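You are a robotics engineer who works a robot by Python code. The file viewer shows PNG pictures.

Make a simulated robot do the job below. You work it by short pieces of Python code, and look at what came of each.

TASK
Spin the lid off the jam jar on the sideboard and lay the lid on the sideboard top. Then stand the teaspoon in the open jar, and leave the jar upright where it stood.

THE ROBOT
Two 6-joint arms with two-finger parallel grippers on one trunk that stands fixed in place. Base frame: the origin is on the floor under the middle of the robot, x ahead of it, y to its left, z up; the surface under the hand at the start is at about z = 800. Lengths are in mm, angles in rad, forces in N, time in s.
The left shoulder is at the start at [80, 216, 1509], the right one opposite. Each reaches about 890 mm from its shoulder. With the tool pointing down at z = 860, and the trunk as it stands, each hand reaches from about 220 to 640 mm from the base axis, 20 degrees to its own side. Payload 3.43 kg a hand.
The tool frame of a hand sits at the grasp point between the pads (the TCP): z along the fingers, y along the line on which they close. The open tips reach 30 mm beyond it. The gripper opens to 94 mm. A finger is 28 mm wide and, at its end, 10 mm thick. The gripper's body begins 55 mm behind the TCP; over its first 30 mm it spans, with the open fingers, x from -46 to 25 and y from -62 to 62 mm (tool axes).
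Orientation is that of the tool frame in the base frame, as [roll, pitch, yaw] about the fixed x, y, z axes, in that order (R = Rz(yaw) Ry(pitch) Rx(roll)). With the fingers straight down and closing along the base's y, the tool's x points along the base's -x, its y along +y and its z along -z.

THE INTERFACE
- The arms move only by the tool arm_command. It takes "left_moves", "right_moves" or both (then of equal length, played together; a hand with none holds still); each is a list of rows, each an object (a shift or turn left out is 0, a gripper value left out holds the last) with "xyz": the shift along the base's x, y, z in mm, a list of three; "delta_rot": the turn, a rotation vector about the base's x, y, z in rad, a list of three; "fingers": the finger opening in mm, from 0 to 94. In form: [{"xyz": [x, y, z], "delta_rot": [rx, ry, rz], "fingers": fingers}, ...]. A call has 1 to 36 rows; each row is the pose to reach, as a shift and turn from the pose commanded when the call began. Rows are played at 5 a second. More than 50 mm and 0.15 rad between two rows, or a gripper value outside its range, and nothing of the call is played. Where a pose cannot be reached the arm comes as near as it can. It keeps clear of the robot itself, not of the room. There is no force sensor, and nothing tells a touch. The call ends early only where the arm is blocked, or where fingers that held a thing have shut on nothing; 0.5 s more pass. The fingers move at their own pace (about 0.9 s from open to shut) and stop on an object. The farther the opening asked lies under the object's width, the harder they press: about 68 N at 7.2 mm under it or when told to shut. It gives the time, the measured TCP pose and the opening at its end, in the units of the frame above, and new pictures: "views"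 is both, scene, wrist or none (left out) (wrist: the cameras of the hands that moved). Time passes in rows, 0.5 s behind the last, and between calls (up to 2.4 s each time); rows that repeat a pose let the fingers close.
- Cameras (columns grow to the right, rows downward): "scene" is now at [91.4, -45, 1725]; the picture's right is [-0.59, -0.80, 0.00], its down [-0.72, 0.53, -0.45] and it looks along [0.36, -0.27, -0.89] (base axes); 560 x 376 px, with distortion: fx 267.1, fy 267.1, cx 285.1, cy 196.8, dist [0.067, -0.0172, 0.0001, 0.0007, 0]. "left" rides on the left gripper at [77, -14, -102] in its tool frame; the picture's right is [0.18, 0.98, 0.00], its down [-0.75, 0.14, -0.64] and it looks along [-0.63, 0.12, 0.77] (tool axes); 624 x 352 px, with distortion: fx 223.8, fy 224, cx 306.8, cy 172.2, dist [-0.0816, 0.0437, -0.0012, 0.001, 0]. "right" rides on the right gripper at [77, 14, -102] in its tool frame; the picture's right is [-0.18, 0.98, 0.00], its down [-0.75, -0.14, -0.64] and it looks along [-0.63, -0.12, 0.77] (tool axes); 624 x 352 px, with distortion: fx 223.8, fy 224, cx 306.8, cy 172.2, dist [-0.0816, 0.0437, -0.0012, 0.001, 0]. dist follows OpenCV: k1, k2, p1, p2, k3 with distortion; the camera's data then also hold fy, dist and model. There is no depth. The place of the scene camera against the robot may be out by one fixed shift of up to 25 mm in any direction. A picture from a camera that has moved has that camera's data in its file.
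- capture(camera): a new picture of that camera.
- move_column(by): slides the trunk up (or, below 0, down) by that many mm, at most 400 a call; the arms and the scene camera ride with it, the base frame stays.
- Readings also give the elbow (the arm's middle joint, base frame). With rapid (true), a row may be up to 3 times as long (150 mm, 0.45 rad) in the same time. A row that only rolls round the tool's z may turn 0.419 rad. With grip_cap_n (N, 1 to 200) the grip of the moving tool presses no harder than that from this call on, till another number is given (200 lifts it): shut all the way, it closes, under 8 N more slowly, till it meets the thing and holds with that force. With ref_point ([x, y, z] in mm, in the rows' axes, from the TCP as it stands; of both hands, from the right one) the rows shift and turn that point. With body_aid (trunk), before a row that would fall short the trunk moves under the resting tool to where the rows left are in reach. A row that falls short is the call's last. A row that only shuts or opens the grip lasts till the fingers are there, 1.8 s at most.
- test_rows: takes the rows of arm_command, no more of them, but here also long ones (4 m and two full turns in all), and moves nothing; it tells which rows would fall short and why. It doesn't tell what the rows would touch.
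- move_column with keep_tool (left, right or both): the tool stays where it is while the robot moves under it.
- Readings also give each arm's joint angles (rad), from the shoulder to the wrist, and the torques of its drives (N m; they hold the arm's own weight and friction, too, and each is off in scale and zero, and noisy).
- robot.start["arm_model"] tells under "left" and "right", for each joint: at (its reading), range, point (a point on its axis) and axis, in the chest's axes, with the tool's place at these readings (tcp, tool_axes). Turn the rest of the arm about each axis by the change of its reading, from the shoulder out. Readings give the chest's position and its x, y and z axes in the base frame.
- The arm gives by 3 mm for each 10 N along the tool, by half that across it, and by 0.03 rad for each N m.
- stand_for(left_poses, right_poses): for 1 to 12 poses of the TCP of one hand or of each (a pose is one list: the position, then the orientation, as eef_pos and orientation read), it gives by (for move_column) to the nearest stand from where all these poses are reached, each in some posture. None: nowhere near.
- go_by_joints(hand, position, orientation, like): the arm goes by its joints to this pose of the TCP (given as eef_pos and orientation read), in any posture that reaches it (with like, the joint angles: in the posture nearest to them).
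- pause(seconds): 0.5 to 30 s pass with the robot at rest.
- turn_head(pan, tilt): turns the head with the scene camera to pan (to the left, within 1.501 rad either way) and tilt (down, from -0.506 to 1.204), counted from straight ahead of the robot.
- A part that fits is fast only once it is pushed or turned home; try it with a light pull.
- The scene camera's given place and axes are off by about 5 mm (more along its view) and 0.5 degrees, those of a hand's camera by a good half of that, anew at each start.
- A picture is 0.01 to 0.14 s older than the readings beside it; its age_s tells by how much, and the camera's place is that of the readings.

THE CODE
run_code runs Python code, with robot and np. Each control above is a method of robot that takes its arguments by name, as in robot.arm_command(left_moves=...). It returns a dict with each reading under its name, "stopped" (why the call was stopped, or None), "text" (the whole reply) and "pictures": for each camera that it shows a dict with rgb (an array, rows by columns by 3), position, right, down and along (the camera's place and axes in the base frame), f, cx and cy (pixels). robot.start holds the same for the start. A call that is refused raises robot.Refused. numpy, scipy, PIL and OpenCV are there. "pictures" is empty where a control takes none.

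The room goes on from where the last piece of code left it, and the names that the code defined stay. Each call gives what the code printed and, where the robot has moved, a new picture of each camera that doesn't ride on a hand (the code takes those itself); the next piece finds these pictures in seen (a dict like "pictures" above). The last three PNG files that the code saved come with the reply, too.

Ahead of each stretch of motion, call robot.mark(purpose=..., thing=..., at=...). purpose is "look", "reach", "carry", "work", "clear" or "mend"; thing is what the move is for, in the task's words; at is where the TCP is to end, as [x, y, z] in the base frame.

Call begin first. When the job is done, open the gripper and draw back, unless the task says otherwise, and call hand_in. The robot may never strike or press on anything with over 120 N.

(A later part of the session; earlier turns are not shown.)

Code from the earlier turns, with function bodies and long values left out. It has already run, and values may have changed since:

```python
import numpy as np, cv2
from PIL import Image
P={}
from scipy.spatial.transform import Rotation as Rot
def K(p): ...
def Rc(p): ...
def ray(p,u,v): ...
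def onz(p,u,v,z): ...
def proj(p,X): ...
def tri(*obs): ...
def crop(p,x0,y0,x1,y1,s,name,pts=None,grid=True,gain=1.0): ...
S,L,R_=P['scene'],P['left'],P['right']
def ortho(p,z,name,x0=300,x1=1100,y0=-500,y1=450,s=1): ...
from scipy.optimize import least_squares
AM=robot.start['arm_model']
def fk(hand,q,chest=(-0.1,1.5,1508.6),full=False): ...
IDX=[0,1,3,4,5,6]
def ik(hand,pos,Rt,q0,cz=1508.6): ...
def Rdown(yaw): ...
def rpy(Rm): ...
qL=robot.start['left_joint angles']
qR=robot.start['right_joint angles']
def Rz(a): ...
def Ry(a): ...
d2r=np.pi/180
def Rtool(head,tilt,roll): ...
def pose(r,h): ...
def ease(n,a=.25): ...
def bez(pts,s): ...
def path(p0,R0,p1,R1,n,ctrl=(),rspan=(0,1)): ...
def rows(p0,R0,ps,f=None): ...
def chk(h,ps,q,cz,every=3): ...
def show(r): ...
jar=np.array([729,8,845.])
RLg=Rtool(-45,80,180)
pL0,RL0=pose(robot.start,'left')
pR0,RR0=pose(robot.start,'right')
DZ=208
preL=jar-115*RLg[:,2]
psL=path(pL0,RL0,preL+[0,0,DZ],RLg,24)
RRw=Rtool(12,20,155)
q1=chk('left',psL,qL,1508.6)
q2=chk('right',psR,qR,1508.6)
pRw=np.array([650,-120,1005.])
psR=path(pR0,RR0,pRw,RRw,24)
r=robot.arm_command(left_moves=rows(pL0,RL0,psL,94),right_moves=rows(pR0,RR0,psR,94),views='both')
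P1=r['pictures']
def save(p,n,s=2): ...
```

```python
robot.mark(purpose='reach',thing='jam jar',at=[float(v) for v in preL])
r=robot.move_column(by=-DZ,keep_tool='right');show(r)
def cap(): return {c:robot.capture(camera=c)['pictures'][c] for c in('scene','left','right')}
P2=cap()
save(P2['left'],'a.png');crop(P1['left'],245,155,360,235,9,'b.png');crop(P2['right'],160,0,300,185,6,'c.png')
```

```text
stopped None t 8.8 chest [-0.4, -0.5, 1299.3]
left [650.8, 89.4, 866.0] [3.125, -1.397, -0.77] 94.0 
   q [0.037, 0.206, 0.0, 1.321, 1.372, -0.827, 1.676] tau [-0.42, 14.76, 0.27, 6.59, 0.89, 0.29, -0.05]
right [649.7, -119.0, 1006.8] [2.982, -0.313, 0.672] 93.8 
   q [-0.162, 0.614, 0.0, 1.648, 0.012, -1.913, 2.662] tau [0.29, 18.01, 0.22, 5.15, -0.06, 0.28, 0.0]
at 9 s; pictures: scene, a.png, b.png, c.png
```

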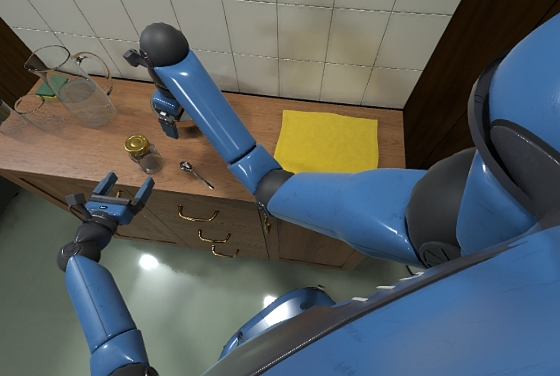

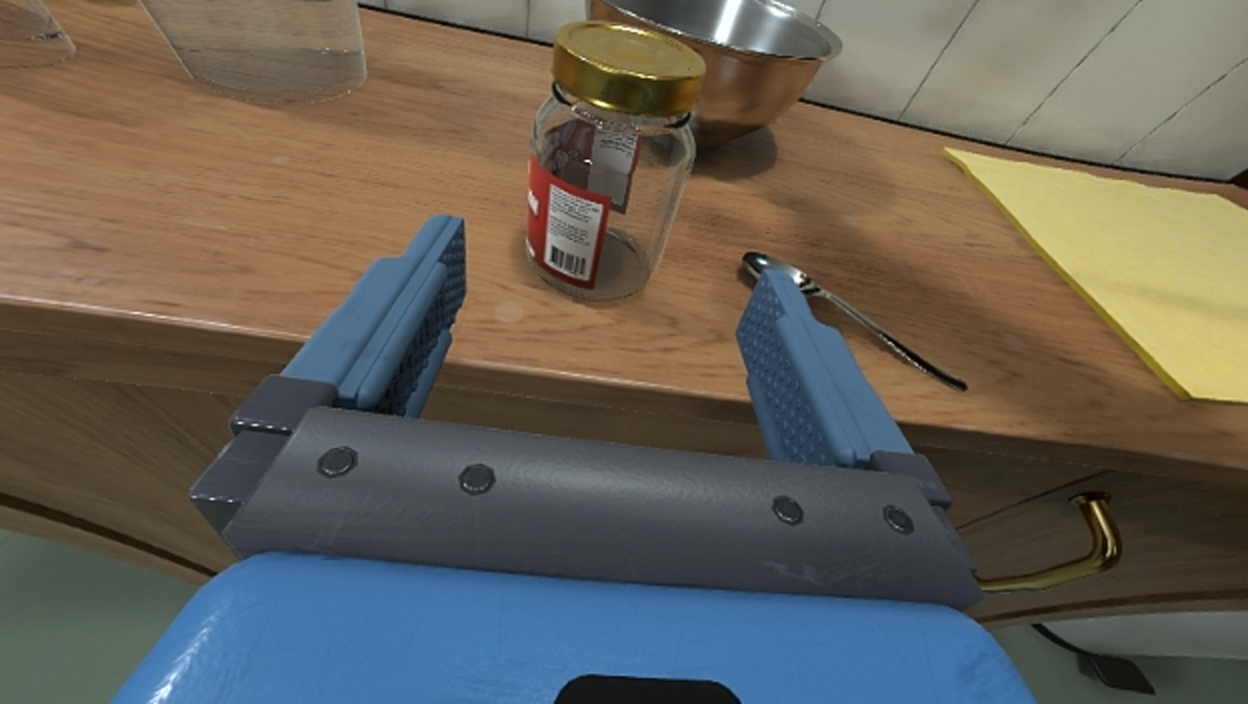

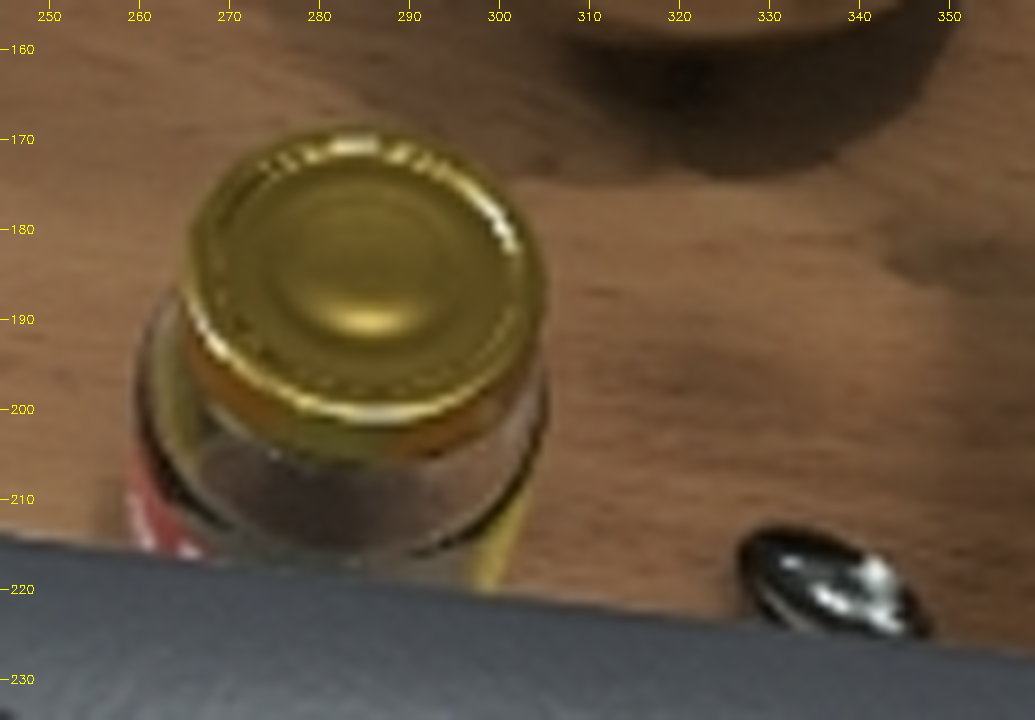

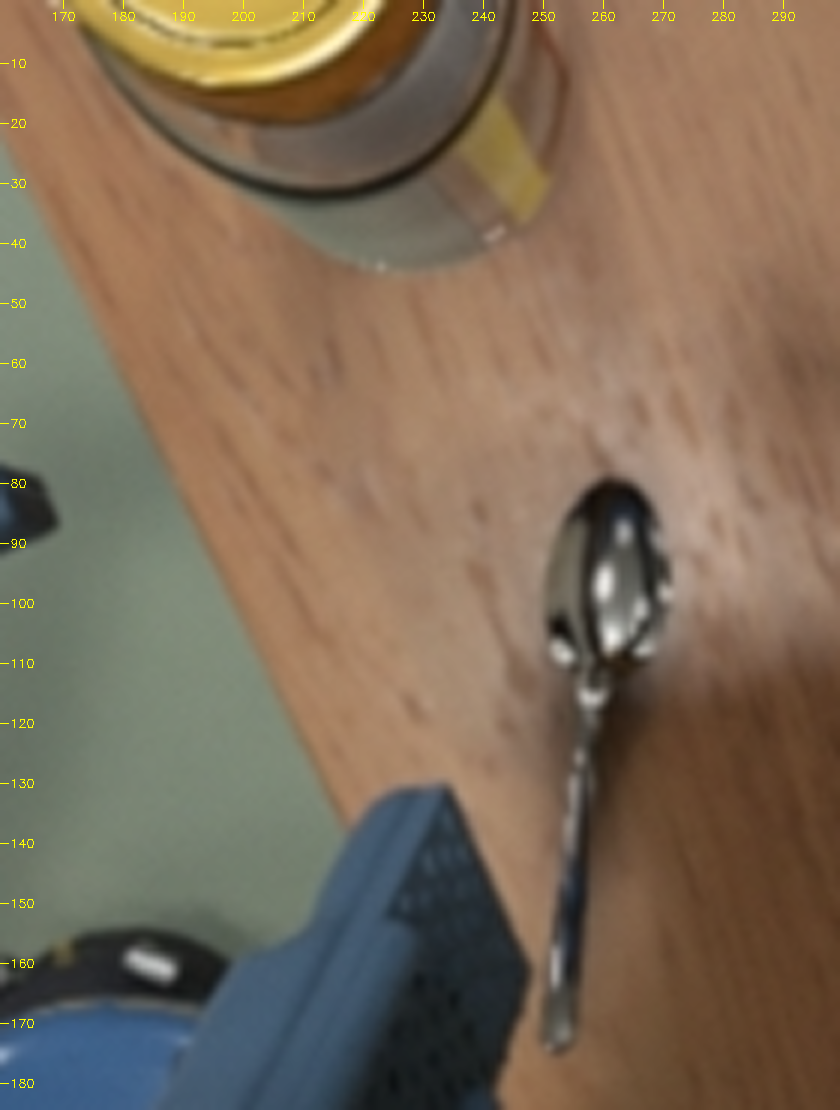

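```python
crop(P2['left'],240,0,380,160,7,'a.png',gain=1.2);crop(P2['left'],360,110,500,205,8,'b.png',gain=1.2);crop(P2['scene'],110,120,230,205,9,'c.png')
for c in P2: print(c,P2[c]['position'],P2[c]['along'])
```

```text
scene [  91.6  -45.  1516.9] [ 0.3625 -0.2679 -0.8926]
left [597.  159.9 960.7] [ 0.3704 -0.5397 -0.756 ]
right [ 681.7  -91.6 1128.9] [-0.2794 -0.2286 -0.9326]
at 9 s; pictures: a.png, b.png, c.png
```

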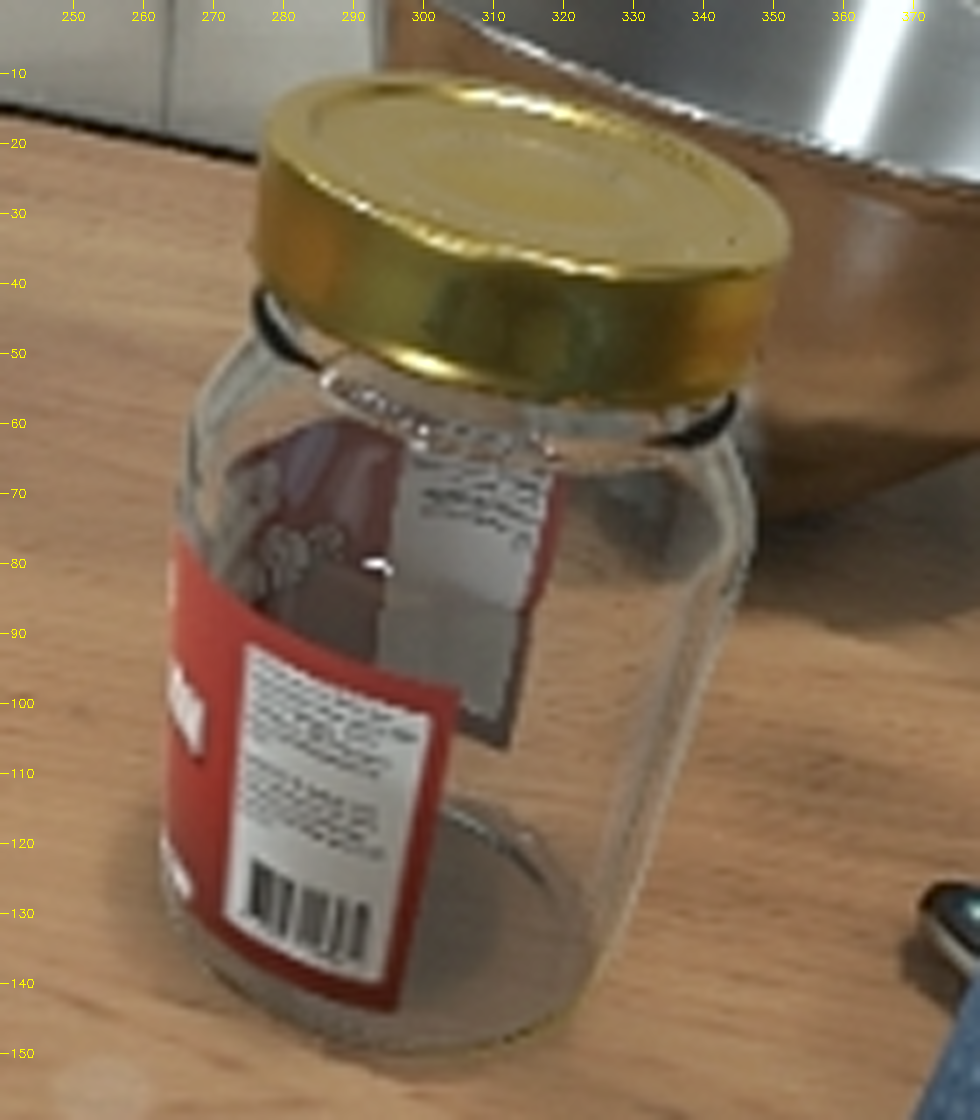

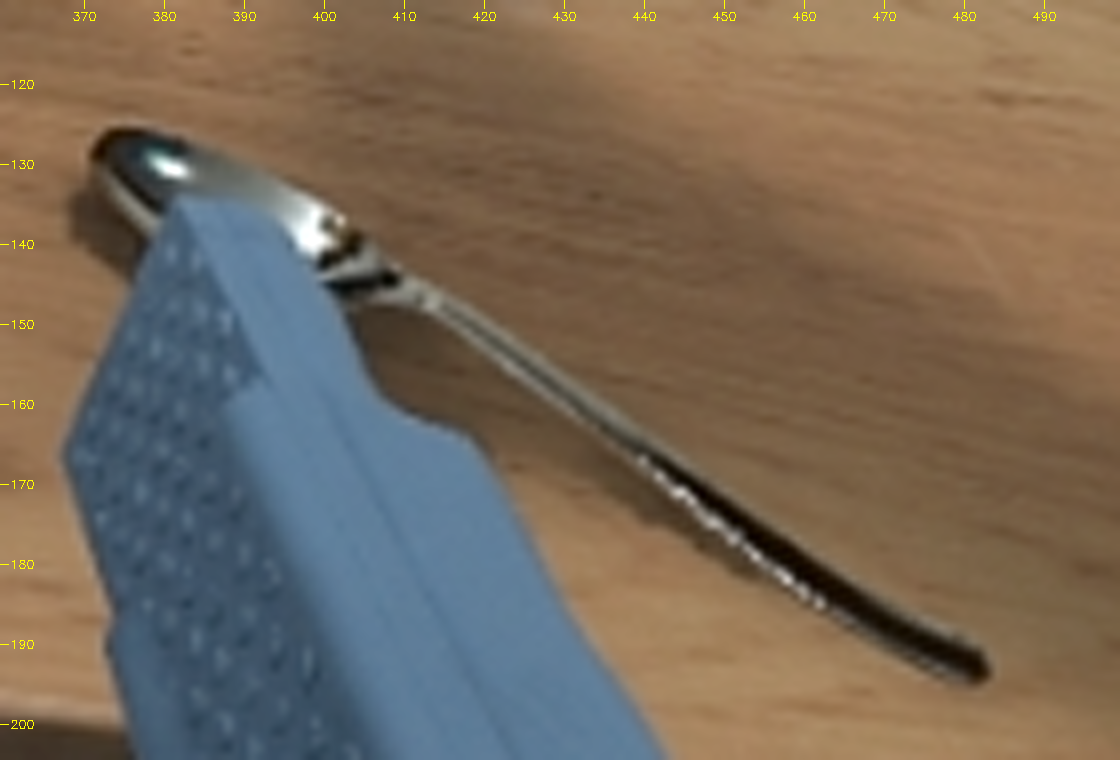

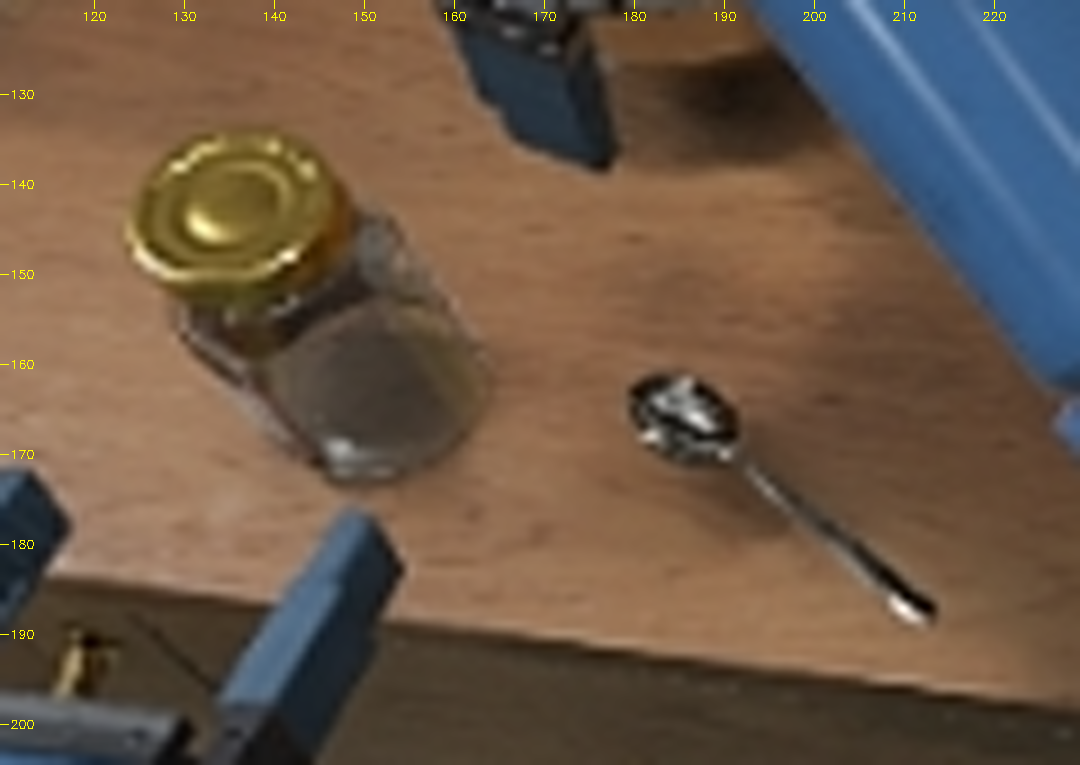

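```python
def px(pts,x0,y0,s): return [((a)/s+x0-.5,(b)/s+y0-.5) for a,b in pts]
L1,L2=P1['left'],P2['left']
top=[(L2,px([(260,140),(300,88),(400,72),(520,85),(640,115),(740,175),(790,235),(740,278),(600,282),(450,252),(330,205)],240,0,7)),
     (L1,px([(187,270),(215,185),(280,138),(360,124),(460,152),(525,220),(544,290),(505,375),(370,421),(260,390),(205,335)],245,155,9)),
     (L,px([(355,735),(375,688),(430,669),(500,683),(560,725),(375,805),(420,845)],100,0,6))]
bot=[(L2,px([(262,275),(310,328),(400,370),(520,398),(640,410),(715,398)],240,0,7)),(L1,px([(215,400),(280,446),(360,463),(440,453),(500,418)],245,155,9))]
base=[(L2,px([(185,945),(250,1010),(330,1043),(420,1053),(500,1043),(565,1015)],240,0,7))]
def f(x):
    cx,cy,zt,rl,zb=x;o=[]
    for p,ps in top: o+=[np.linalg.norm(onz(p,*q,zt)[:2]-[cx,cy])-rl for q in ps]
    for p,ps in bot: o+=[np.linalg.norm(onz(p,*q,zb)[:2]-[cx,cy])-rl for q in ps]
    return o
s=least_squares(f,[729,8,900,30,885]);print(s.x.round(1),np.round(s.fun,1))
c=s.x[:2]
for q in px([(172,560),(163,820),(750,560),(665,830),(605,965),(258,200),(775,300)],240,0,7):
    o,d=ray(L2,*q);n=np.array([-d[1],d[0]]);n/=np.linalg.norm(n);t=((c-o[:2])@d[:2])/(d[:2]@d[:2]);print('sil',round(n@(o[:2]-c),1),round(o[2]+t*d[2],1))
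for z in (796,800,804):print(z,[round(np.linalg.norm(onz(L2,*q,z)[:2]-c),1) for q in base[0][1]])
R2=P2['right'];S2=P2['scene']
print('end',tri((L2,482.5,193),(R2,252.3,174.5)),tri((L2,482.5,193),(R2,252.3,174.5),(R_,387.3,75)))
print('tip',tri((L2,372,126.5),(R2,262,79.5)),tri((L2,372,126.5),(R2,262,79.5),(L,155.5,69),(L1,327.5,214.5)))
print('neck',tri((L2,412,146.5),(R2,258,115)),tri((L2,412,146.5),(L,139,38)))
print('spot',tri((L2,254.5,155.5),(L,232.5,103)))
print('cloth',tri((L2,594,199.5),(R_,288,11.5)))
```

```text
[729.6  13.3 906.5  30.4 893.4] [ 0.1 -1.9 -0.5  0.9  3.  -0.7 -0.3  0.3  1.3  2.   1.9 -0.9 -2.3 -2.9
 -3.  -2.8 -2.8 -1.4  0.3  1.4  1.6  0.7  1.9 -0.2 -2.7 -3.7 -3.3  5.3
  4.9 -1.2  0.1  0.1 -0.8 -0.1  0.   1.   1.3  1.   1.2  1.1]
sil 36.6 854.7
sil 36.0 812.9
sil -37.2 871.4
sil -38.0 829.6
sil -35.9 802.0
sil 29.2 898.3
sil -30.5 900.6
796 [np.float64(32.9), np.float64(31.0), np.float64(29.7), np.float64(29.2), np.float64(30.4), np.float64(33.2)]
800 [np.float64(34.4), np.float64(34.3), np.float64(33.7), np.float64(33.1), np.float64(33.4), np.float64(34.6)]
804 [np.float64(36.5), np.float64(37.8), np.float64(37.8), np.float64(37.0), np.float64(36.6), np.float64(36.5)]
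end (array([543.34234502, -96.05201614, 801.47468176]), [2.6, 2.6]) (array([543.2290385 , -95.19840726, 801.93562434]), [2.4, 3.0, 1.1])
tip (array([678.33411431, -59.63949218, 810.89490107]), [1.5, 1.5]) (array([678.04673922, -59.55270001, 811.31622963]), [1.3, 1.8, 2.8, 3.0])
neck (array([631.57028064, -72.29889605, 811.76954903]), [3.6, 3.6]) (array([631.967372 , -74.7643725, 812.3625169]), [3.8, 3.8])
spot (array([734.69706178,  62.86309856, 780.49849359]), [0.4, 0.4])
cloth (array([ 447.37794759, -209.21950108,  805.47539871]), [1.3, 1.3])
at 9 s; pictures: none, as the robot has not moved
```

```python
for h,p in (('left',L2),('right',R2)):
    pp,Rm=pose(r,h)
    print(h,(p['position']-pp)@Rm)
    pts=[pp+Rm@np.array([x,y,z]) for y in(-47,47) for x in (-14,-10,-5,0,5,10,14) for z in (30,20,10,0,-10,-20,-30)]
    pts+=[pp+Rm@np.array([25,y,-55]) for y in np.linspace(-62,62,11)]
    crop(p,90,90,520,300,3,h+'.png',pts=proj(p,pts),gain=1.4)
```

```text
left [  78.10786398  -11.45390279 -102.95994219]
right [  77.65127951   14.89918976 -102.13453351]
at 9 s; pictures: left.png, right.png
```

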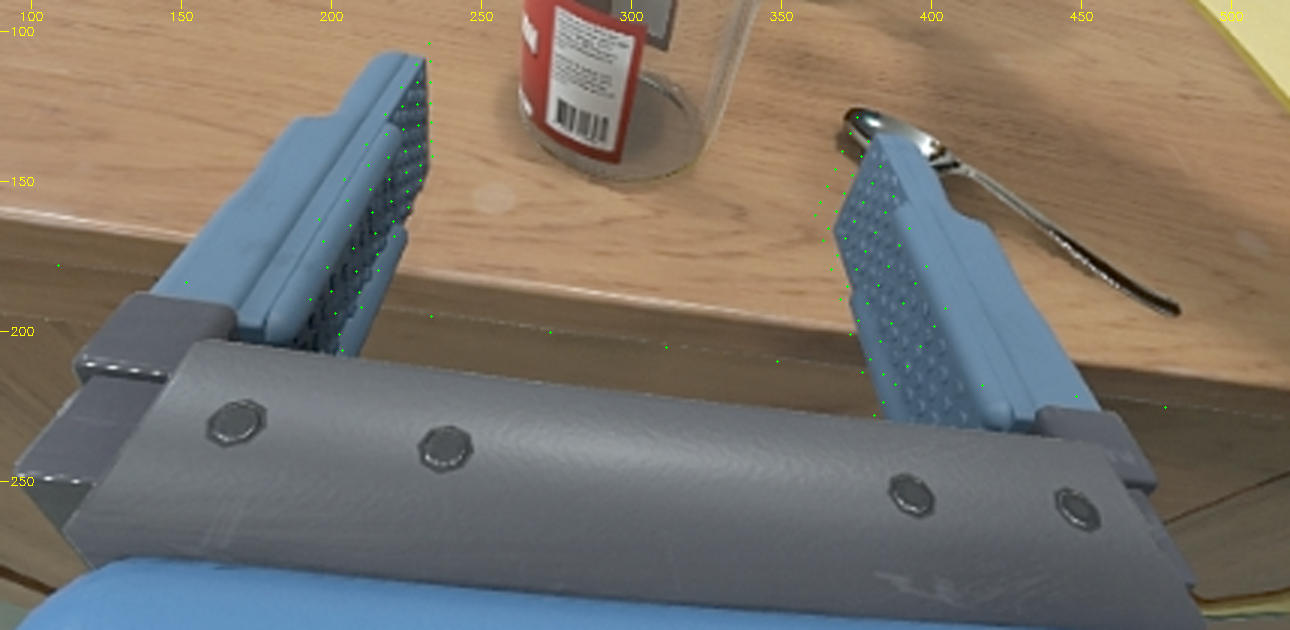

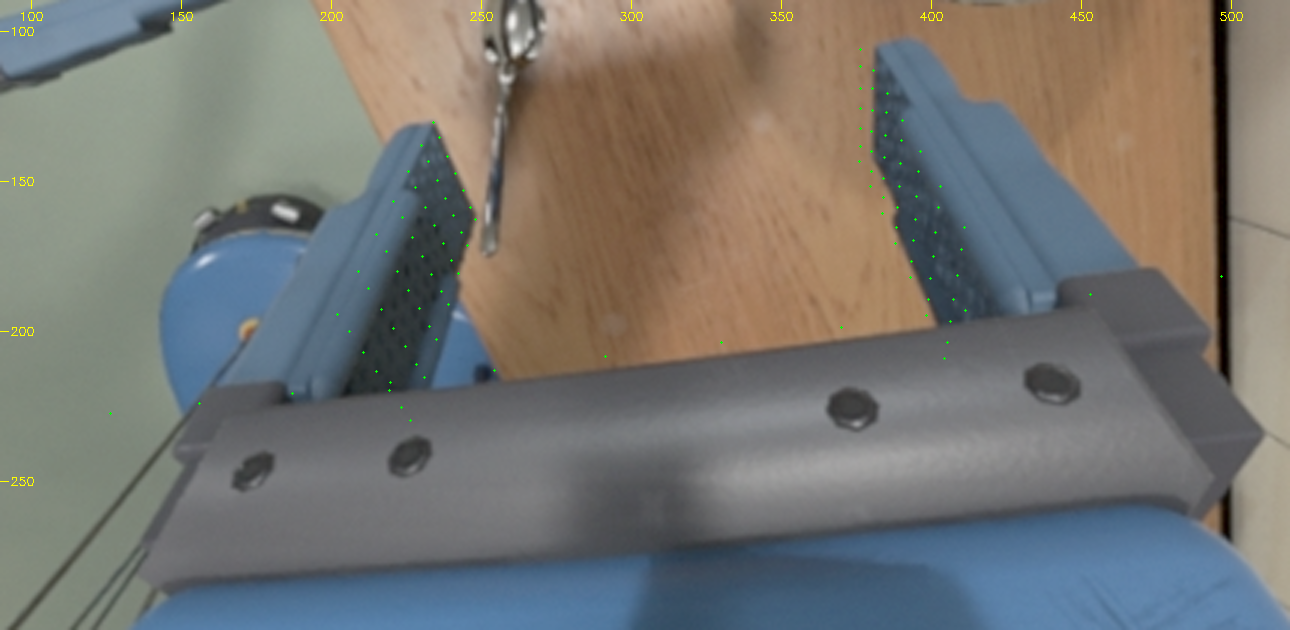

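```python
r=robot.capture(camera='left');show(r)
pL,RL=pose(r,'left')
jar=np.array([730,13.3,847.])
ps=path(pL,RL,jar,RLg,7)
ps+=[ps[-1]]
robot.mark(purpose='reach',thing='jam jar',at=jar.tolist())
r=robot.arm_command(left_moves=rows(pL,RL,ps,[94]*7+[0]),views='both');show(r)
P3=cap();r3=robot.capture(camera='left');show(r3)
save(P3['left'],'a.png');save(P3['right'],'b.png')
```

```text
Traceback (most recent call last):
  File "code11", line 2, in <module>
    r=robot.capture(camera='left');show(r)
                                   ~~~~^^^
  File "code5", line 37, in show
    print('stopped',r['stopped'],'t',r['t'],'chest',r['chest position'])
                                     ~^^^^^
KeyError: 't'
at 9 s; pictures: none, as the robot has not moved
```

```python
print(r.keys(),r['text'])
MNT={}
for h in('left','right'):
    pp,Rm=pose(robot.start,h);MNT[h]=((P[h]['position']-pp)@Rm,Rm.T@Rc(P[h]));print(MNT[h][0])
def tp(p,h):
    Rm=Rc(p)@MNT[h][1].T;return p['position']-Rm@MNT[h][0],Rm
for h in MNT:
    for PP in(P1,P2,cap()): a=tp(PP[h],h);print(h,a[0].round(1),np.round(rpy(a[1]),3))
print(preL,rpy(RLg),pRw,rpy(RRw))
t=robot.test_rows(left_moves=[{}]);print(t)
```

```text
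dict_keys(['stopped', 'text', 'taken', 'pictures']) taken
[  78.90857962  -14.39272462 -102.10854783]
[  77.80494243   14.49137163 -101.97902276]
left [ 648.3   89.3 1072.8] [ 3.128 -1.395 -0.773]
left [647.9  88.4 865. ] [ 3.132 -1.393 -0.777]
left [647.9  88.4 865. ] [ 3.132 -1.393 -0.777]
right [ 648.1 -119.8 1005.6] [ 2.985 -0.313  0.671]
right [ 649.5 -119.3 1007. ] [ 2.984 -0.312  0.672]
right [ 649.5 -119.3 1007. ] [ 2.984 -0.312  0.672]
[648.91811236  88.08188764 864.96954043] [3.1415926535897922, -1.3962634015954634, -0.7853981633974472] [ 650. -120. 1005.] [2.9889684175079863, -0.31516728327012533, 0.6700699796130625]
{'stopped': None, 'text': 'every row is in reach', 'every row is in reach': '', 'pictures': {}}
at 9 s; pictures: scene
```

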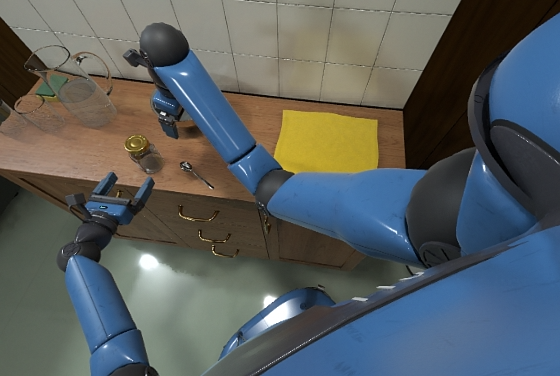

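```python
CMD={'left':(preL.copy(),RLg),'right':(np.array([649.6,-119.5,1006.3]),RRw)}
LOG=[]
def go(left=None,right=None,fl=None,fr=None,test=False,**kw):
    a={}
    if left is not None:a['left_moves']=rows(*CMD['left'],left,fl)
    if right is not None:a['right_moves']=rows(*CMD['right'],right,fr)
    if test: print(robot.test_rows(**a)['text']);return
    r=robot.arm_command(**a,**kw);show(r);LOG.append(r)
    if left is not None:CMD['left']=left[-1]
    if right is not None:CMD['right']=right[-1]
    if r['stopped']:print(r['text'])
    return r
jar=np.array([730,13.3,847.])
ps=path(*CMD['left'],jar,RLg,7)
ps+=[ps[-1]]
robot.mark(purpose='reach',thing='jam jar',at=jar.tolist())
r=go(left=ps,fl=[94]*7+[0])
P3=cap()
save(P3['left'],'a.png');save(P3['right'],'b.png')
```

```text
stopped None t 11.8 chest [-0.7, -0.6, 1299.4]
left [729.4, 13.0, 847.7] [3.132, -1.394, -0.778] 73.2 
   q [-0.115, 0.529, 0.0, 0.766, 1.639, -0.661, 1.347] tau [0.11, 18.7, -0.14, 5.22, 0.57, 0.02, -0.12]
right [650.0, -118.7, 1006.8] [2.982, -0.313, 0.672] 93.8 
   q [-0.162, 0.614, 0.0, 1.648, 0.012, -1.911, 2.662] tau [0.22, 18.06, 0.14, 5.63, -0.03, 0.21, -0.02]
at 12 s; pictures: scene, a.png, b.png
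```

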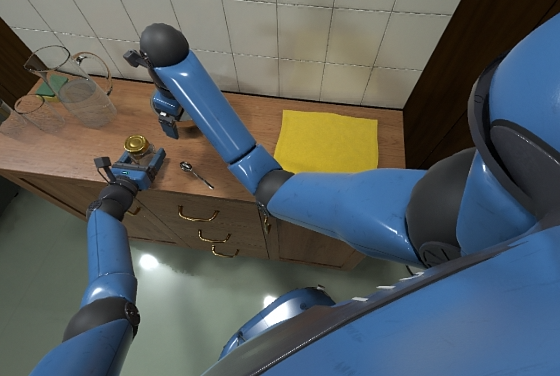

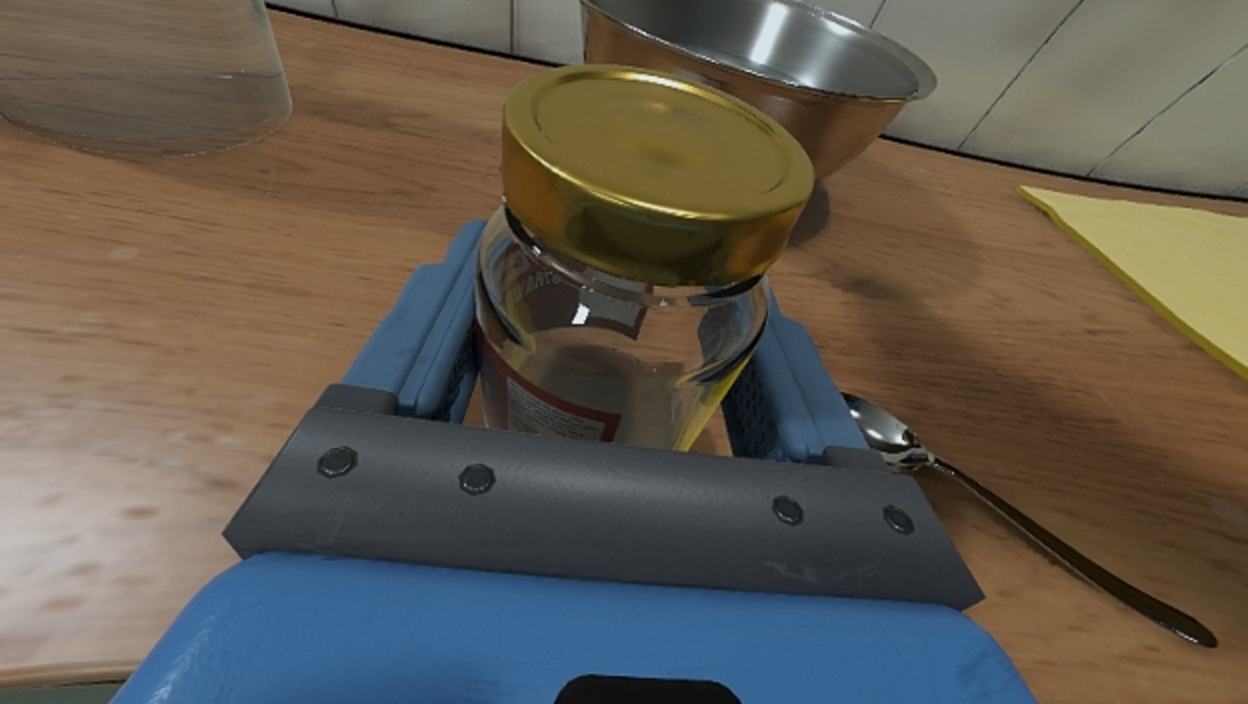

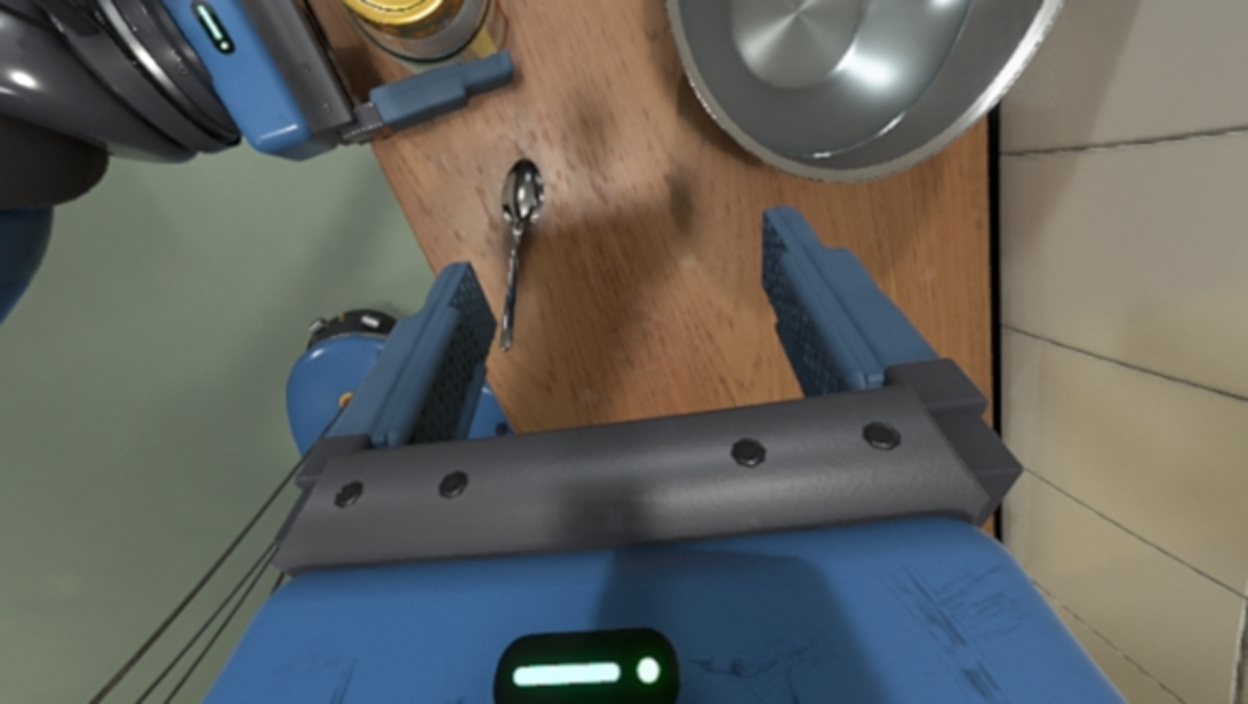

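```python
def box(p,w=21,h=21,d=23,cx=0):
    M=Rc(p);o=[]
    for t in np.linspace(-1,1,12):
        for a in(-1,1):
            for b in(-1,1):
                for v in([t,a,b],[a,t,b],[a,b,t]): o.append(p['position']+M@np.array([cx+v[0]*w,v[1]*h,(v[2]-1)*d/2]))
    return o
def circ(c,z,r,n=60): return [[c[0]+r*np.cos(a),c[1]+r*np.sin(a),z] for a in np.linspace(0,2*np.pi,n,endpoint=False)]
S3,L3=P3['scene'],P3['left']
crop(S3,80,125,180,215,10,'a.png',pts=proj(S3,box(L3)),gain=1.4)
pp,Rm=CMD['right']
pts=box(P1['right'])+[pp+Rm@np.array([x,y,z]) for x in(-46,25) for y in(-62,62) for z in np.linspace(-85,-55,8)]+[pp+Rm@np.array([14,y,z]) for y in(-47,-57,-67,-77) for z in np.linspace(-60,30,10)]
crop(L1,370,0,600,190,5,'b.png',pts=proj(L1,pts),gain=1.5)
crop(L3,220,10,430,230,4,'c.png',pts=proj(L3,circ(jar,906.5,30.2)+circ(jar,893.4,30.2)),gain=1.4)
```

```text
at 12 s; pictures: a.png, b.png, c.png
```

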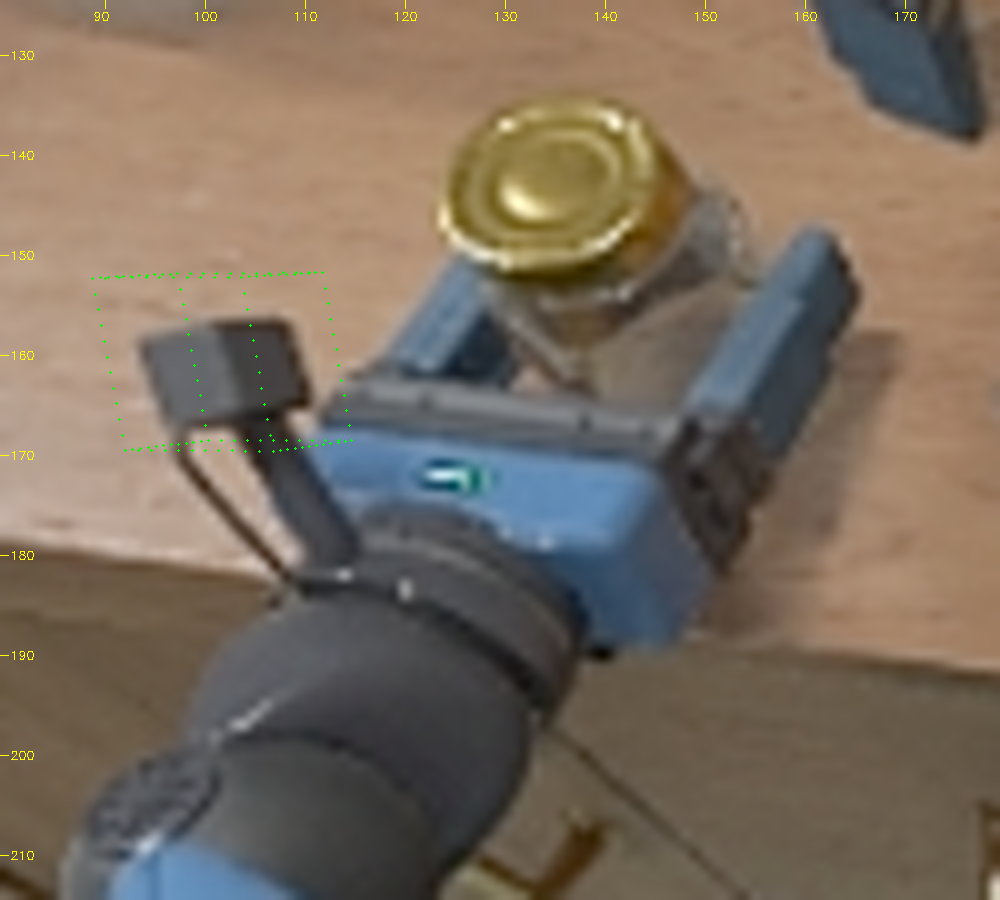

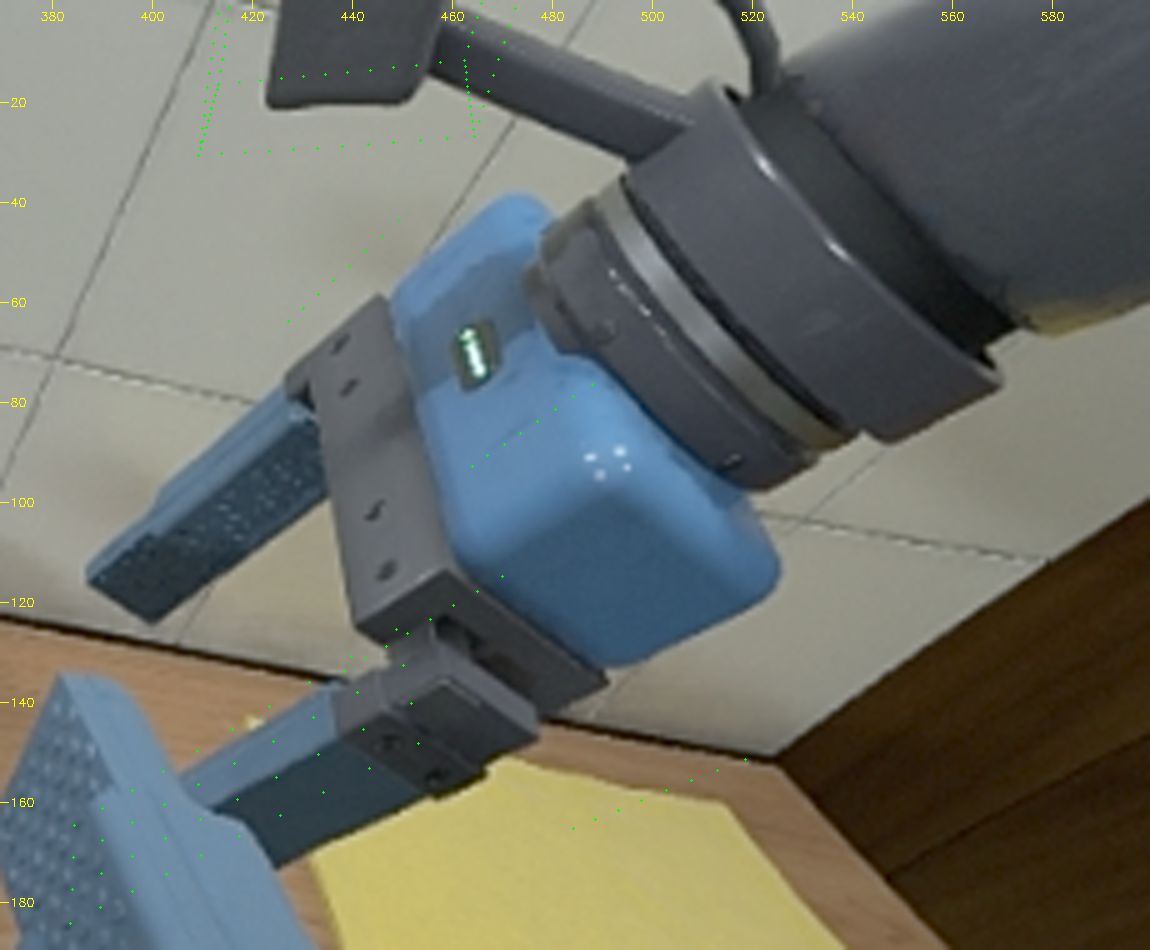

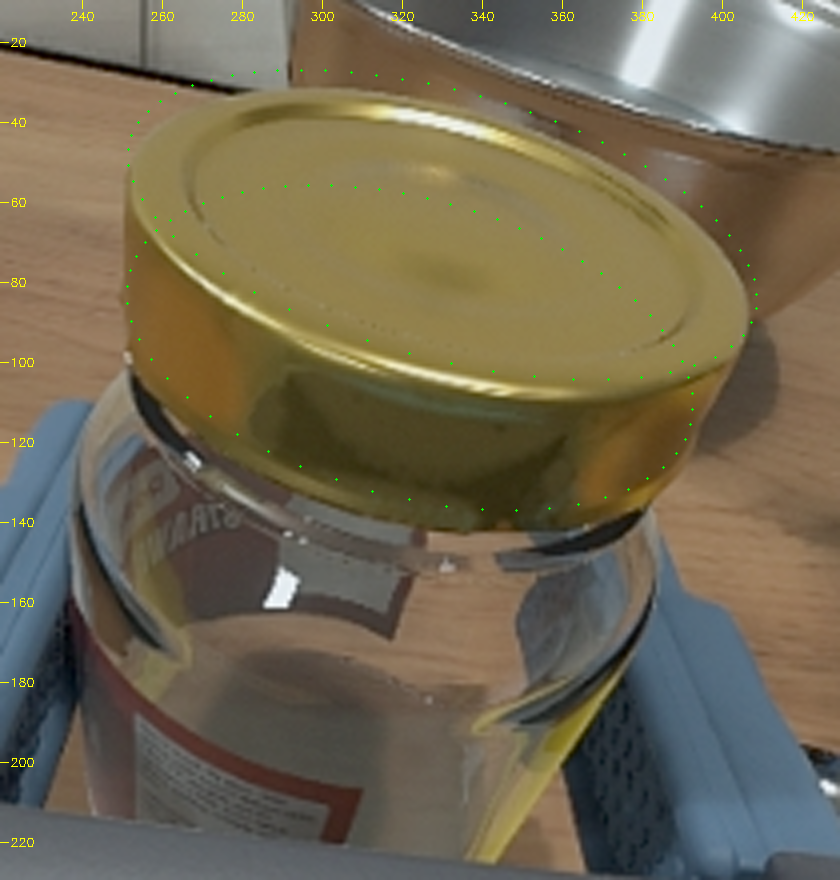

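```python
hold=np.array([675,-15,862.])
n=9
psL=path(*CMD['left'],hold,RLg,n,ctrl=[jar+[0,0,18]])
RRl=Rtool(18.6,0,163)
preR=np.array([675,-15,966.])
psR=path(*CMD['right'],preR,RRl,n,ctrl=[np.array([670,-30,995.])])
chk('right',psR,r['right_joint angles'],1299.4)
go(left=psL,right=psR,fr=76,test=True)
robot.mark(purpose='carry',thing='jam jar',at=hold.tolist())
r=go(left=psL,right=psR,fr=76)
P4=cap()
pts=circ(hold,919,30)+circ(hold,906,30)
crop(P4['left'],0,0,624,352,2,'a.png',pts=proj(P4['left'],pts));crop(P4['right'],0,0,624,352,2,'b.png',pts=proj(P4['right'],pts))
```

```text
right max step 21.4 0.049
  0 [ 652. -111. 1005.] [-0.17  0.63  0.    1.62  0.01 -1.92  2.68] 0.0
  3 [664. -56. 993.] [-0.27  0.75  0.    1.36 -0.01 -1.92  2.77] 0.0
  6 [673. -21. 974.] [-0.32  0.89  0.    1.05 -0.01 -1.89  2.83] 0.0
  8 [675. -15. 966.] [-0.32  0.93  0.    0.93  0.   -1.87  2.84] 0.0
every row is in reach
stopped None t 14.4 chest [-0.8, -0.3, 1299.4]
left [674.6, -14.9, 862.3] [3.114, -1.393, -0.757] 72.4 
   q [-0.194, 0.316, 0.0, 1.155, 1.401, -0.592, 1.662] tau [-0.18, 14.77, 0.19, 6.36, 0.32, 0.17, -0.09]
right [673.9, -14.3, 966.2] [3.141, -0.003, 0.622] 76.1 
   q [-0.325, 0.93, 0.0, 0.937, 0.002, -1.864, 2.845] tau [0.47, 22.58, 0.15, 6.05, -0.08, -0.09, -0.03]
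at 15 s; pictures: scene, a.png, b.png
```

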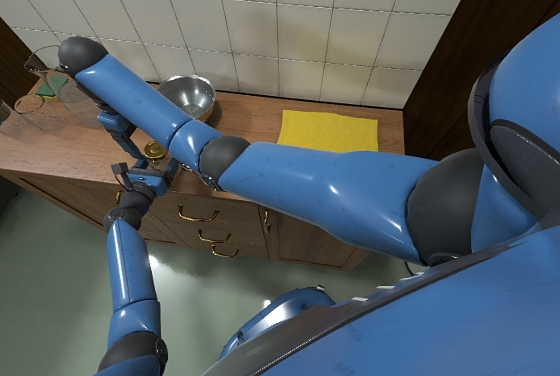

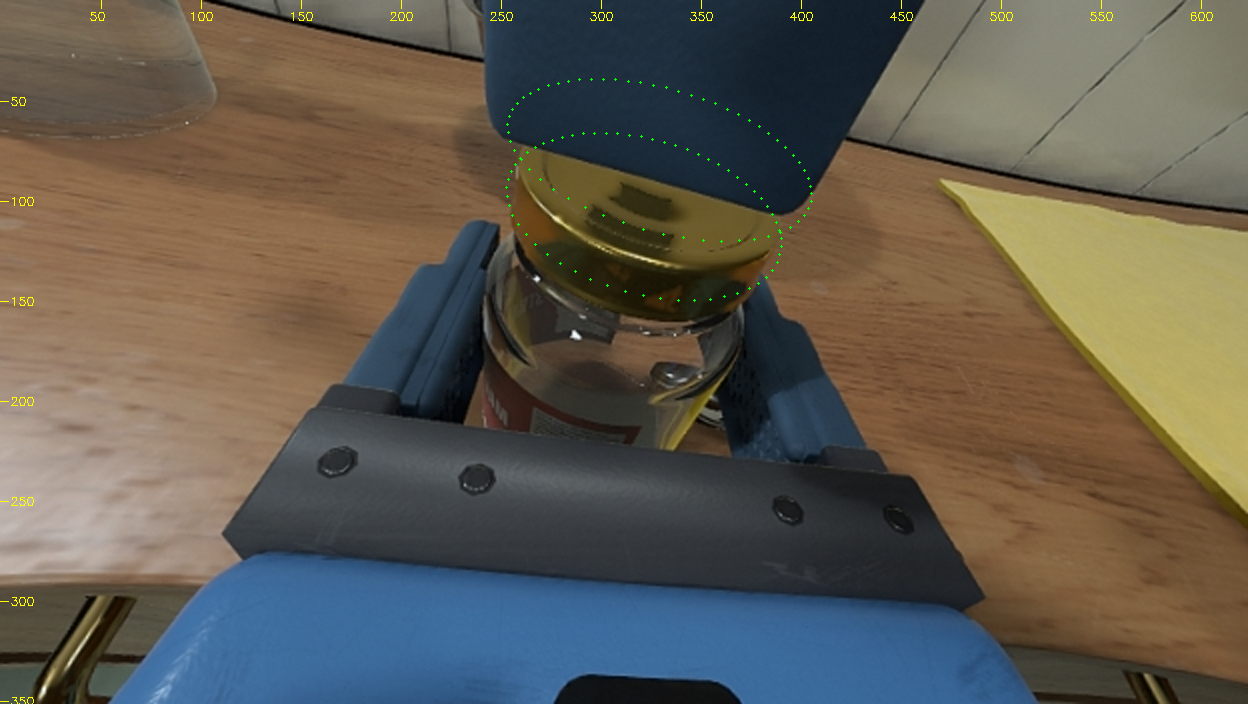

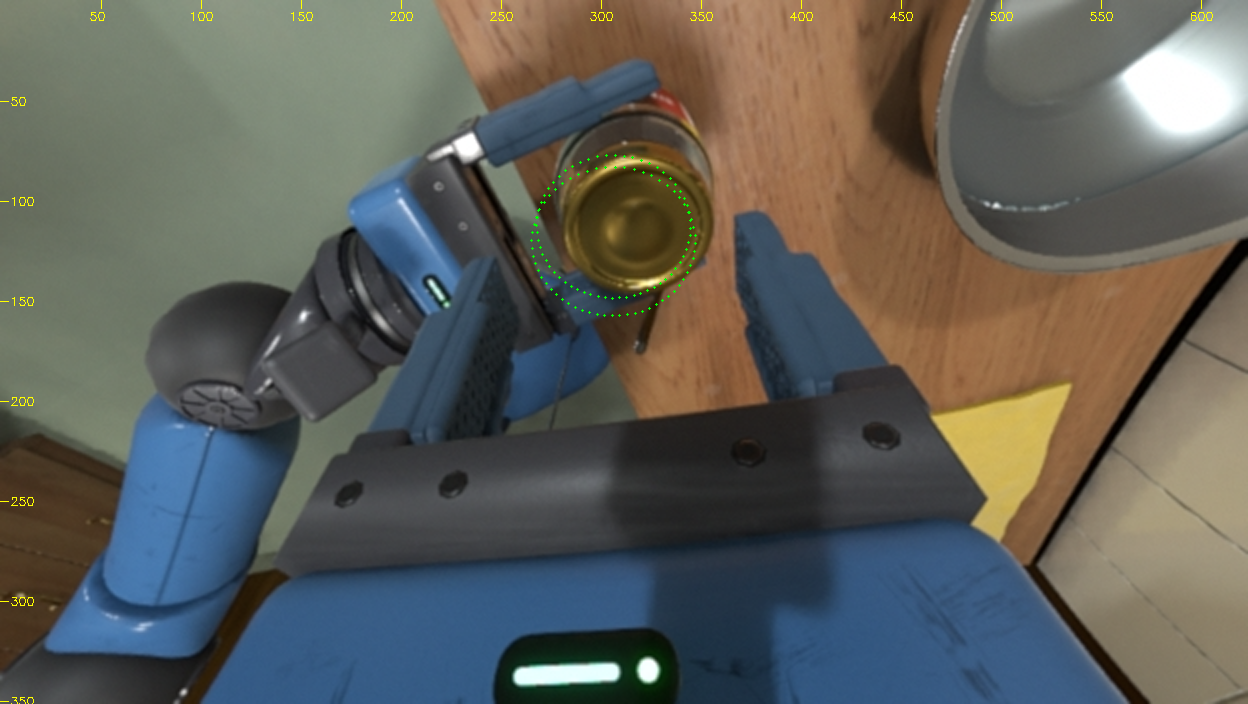

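```python
L4,R4,S4=P4['left'],P4['right'],P4['scene']
crop(L4,220,10,430,230,4,'a.png',gain=1.5);crop(R4,250,15,390,185,6,'b.png',gain=1.4);crop(S4,110,120,200,205,10,'c.png',gain=1.4)
print(r['text'])
```

```text
t: 14.4
left_eef_pos: [674.6, -14.9, 862.3]
left_orientation: [3.114, -1.393, -0.757]
left_grip_width: 72.4
left_joint angles: [-0.194, 0.316, 0.0, 1.155, 1.401, -0.592, 1.662]
left_joint torques: [-0.18, 14.77, 0.19, 6.36, 0.32, 0.17, -0.09]
left_elbow: [225.5, 187.9, 968.1]
right_eef_pos: [673.9, -14.3, 966.2]
right_orientation: [3.141, -0.003, 0.622]
right_grip_width: 76.1
right_joint angles: [-0.325, 0.93, 0.0, 0.937, 0.002, -1.864, 2.845]
right_joint torques: [0.47, 22.58, 0.15, 6.05, -0.08, -0.09, -0.03]
right_elbow: [375.6, -117.5, 1114.7]
left joints allow a turn about the tool's z of: [4.538, -1.222]
right joints allow a turn about the tool's z of: [0.175, -5.76]
trunk travel left (down, up): [-632.0, 208.0]
chest position: [-0.8, -0.3, 1299.4]
chest axes: [[1.0, 0.0, -0.0001], [0.0, 1.0, -0.0001], [0.0001, 0.0001, 1.0]]
head pan, tilt: [-0.635, 1.103]
at 15 s; pictures: a.png, b.png, c.png
```

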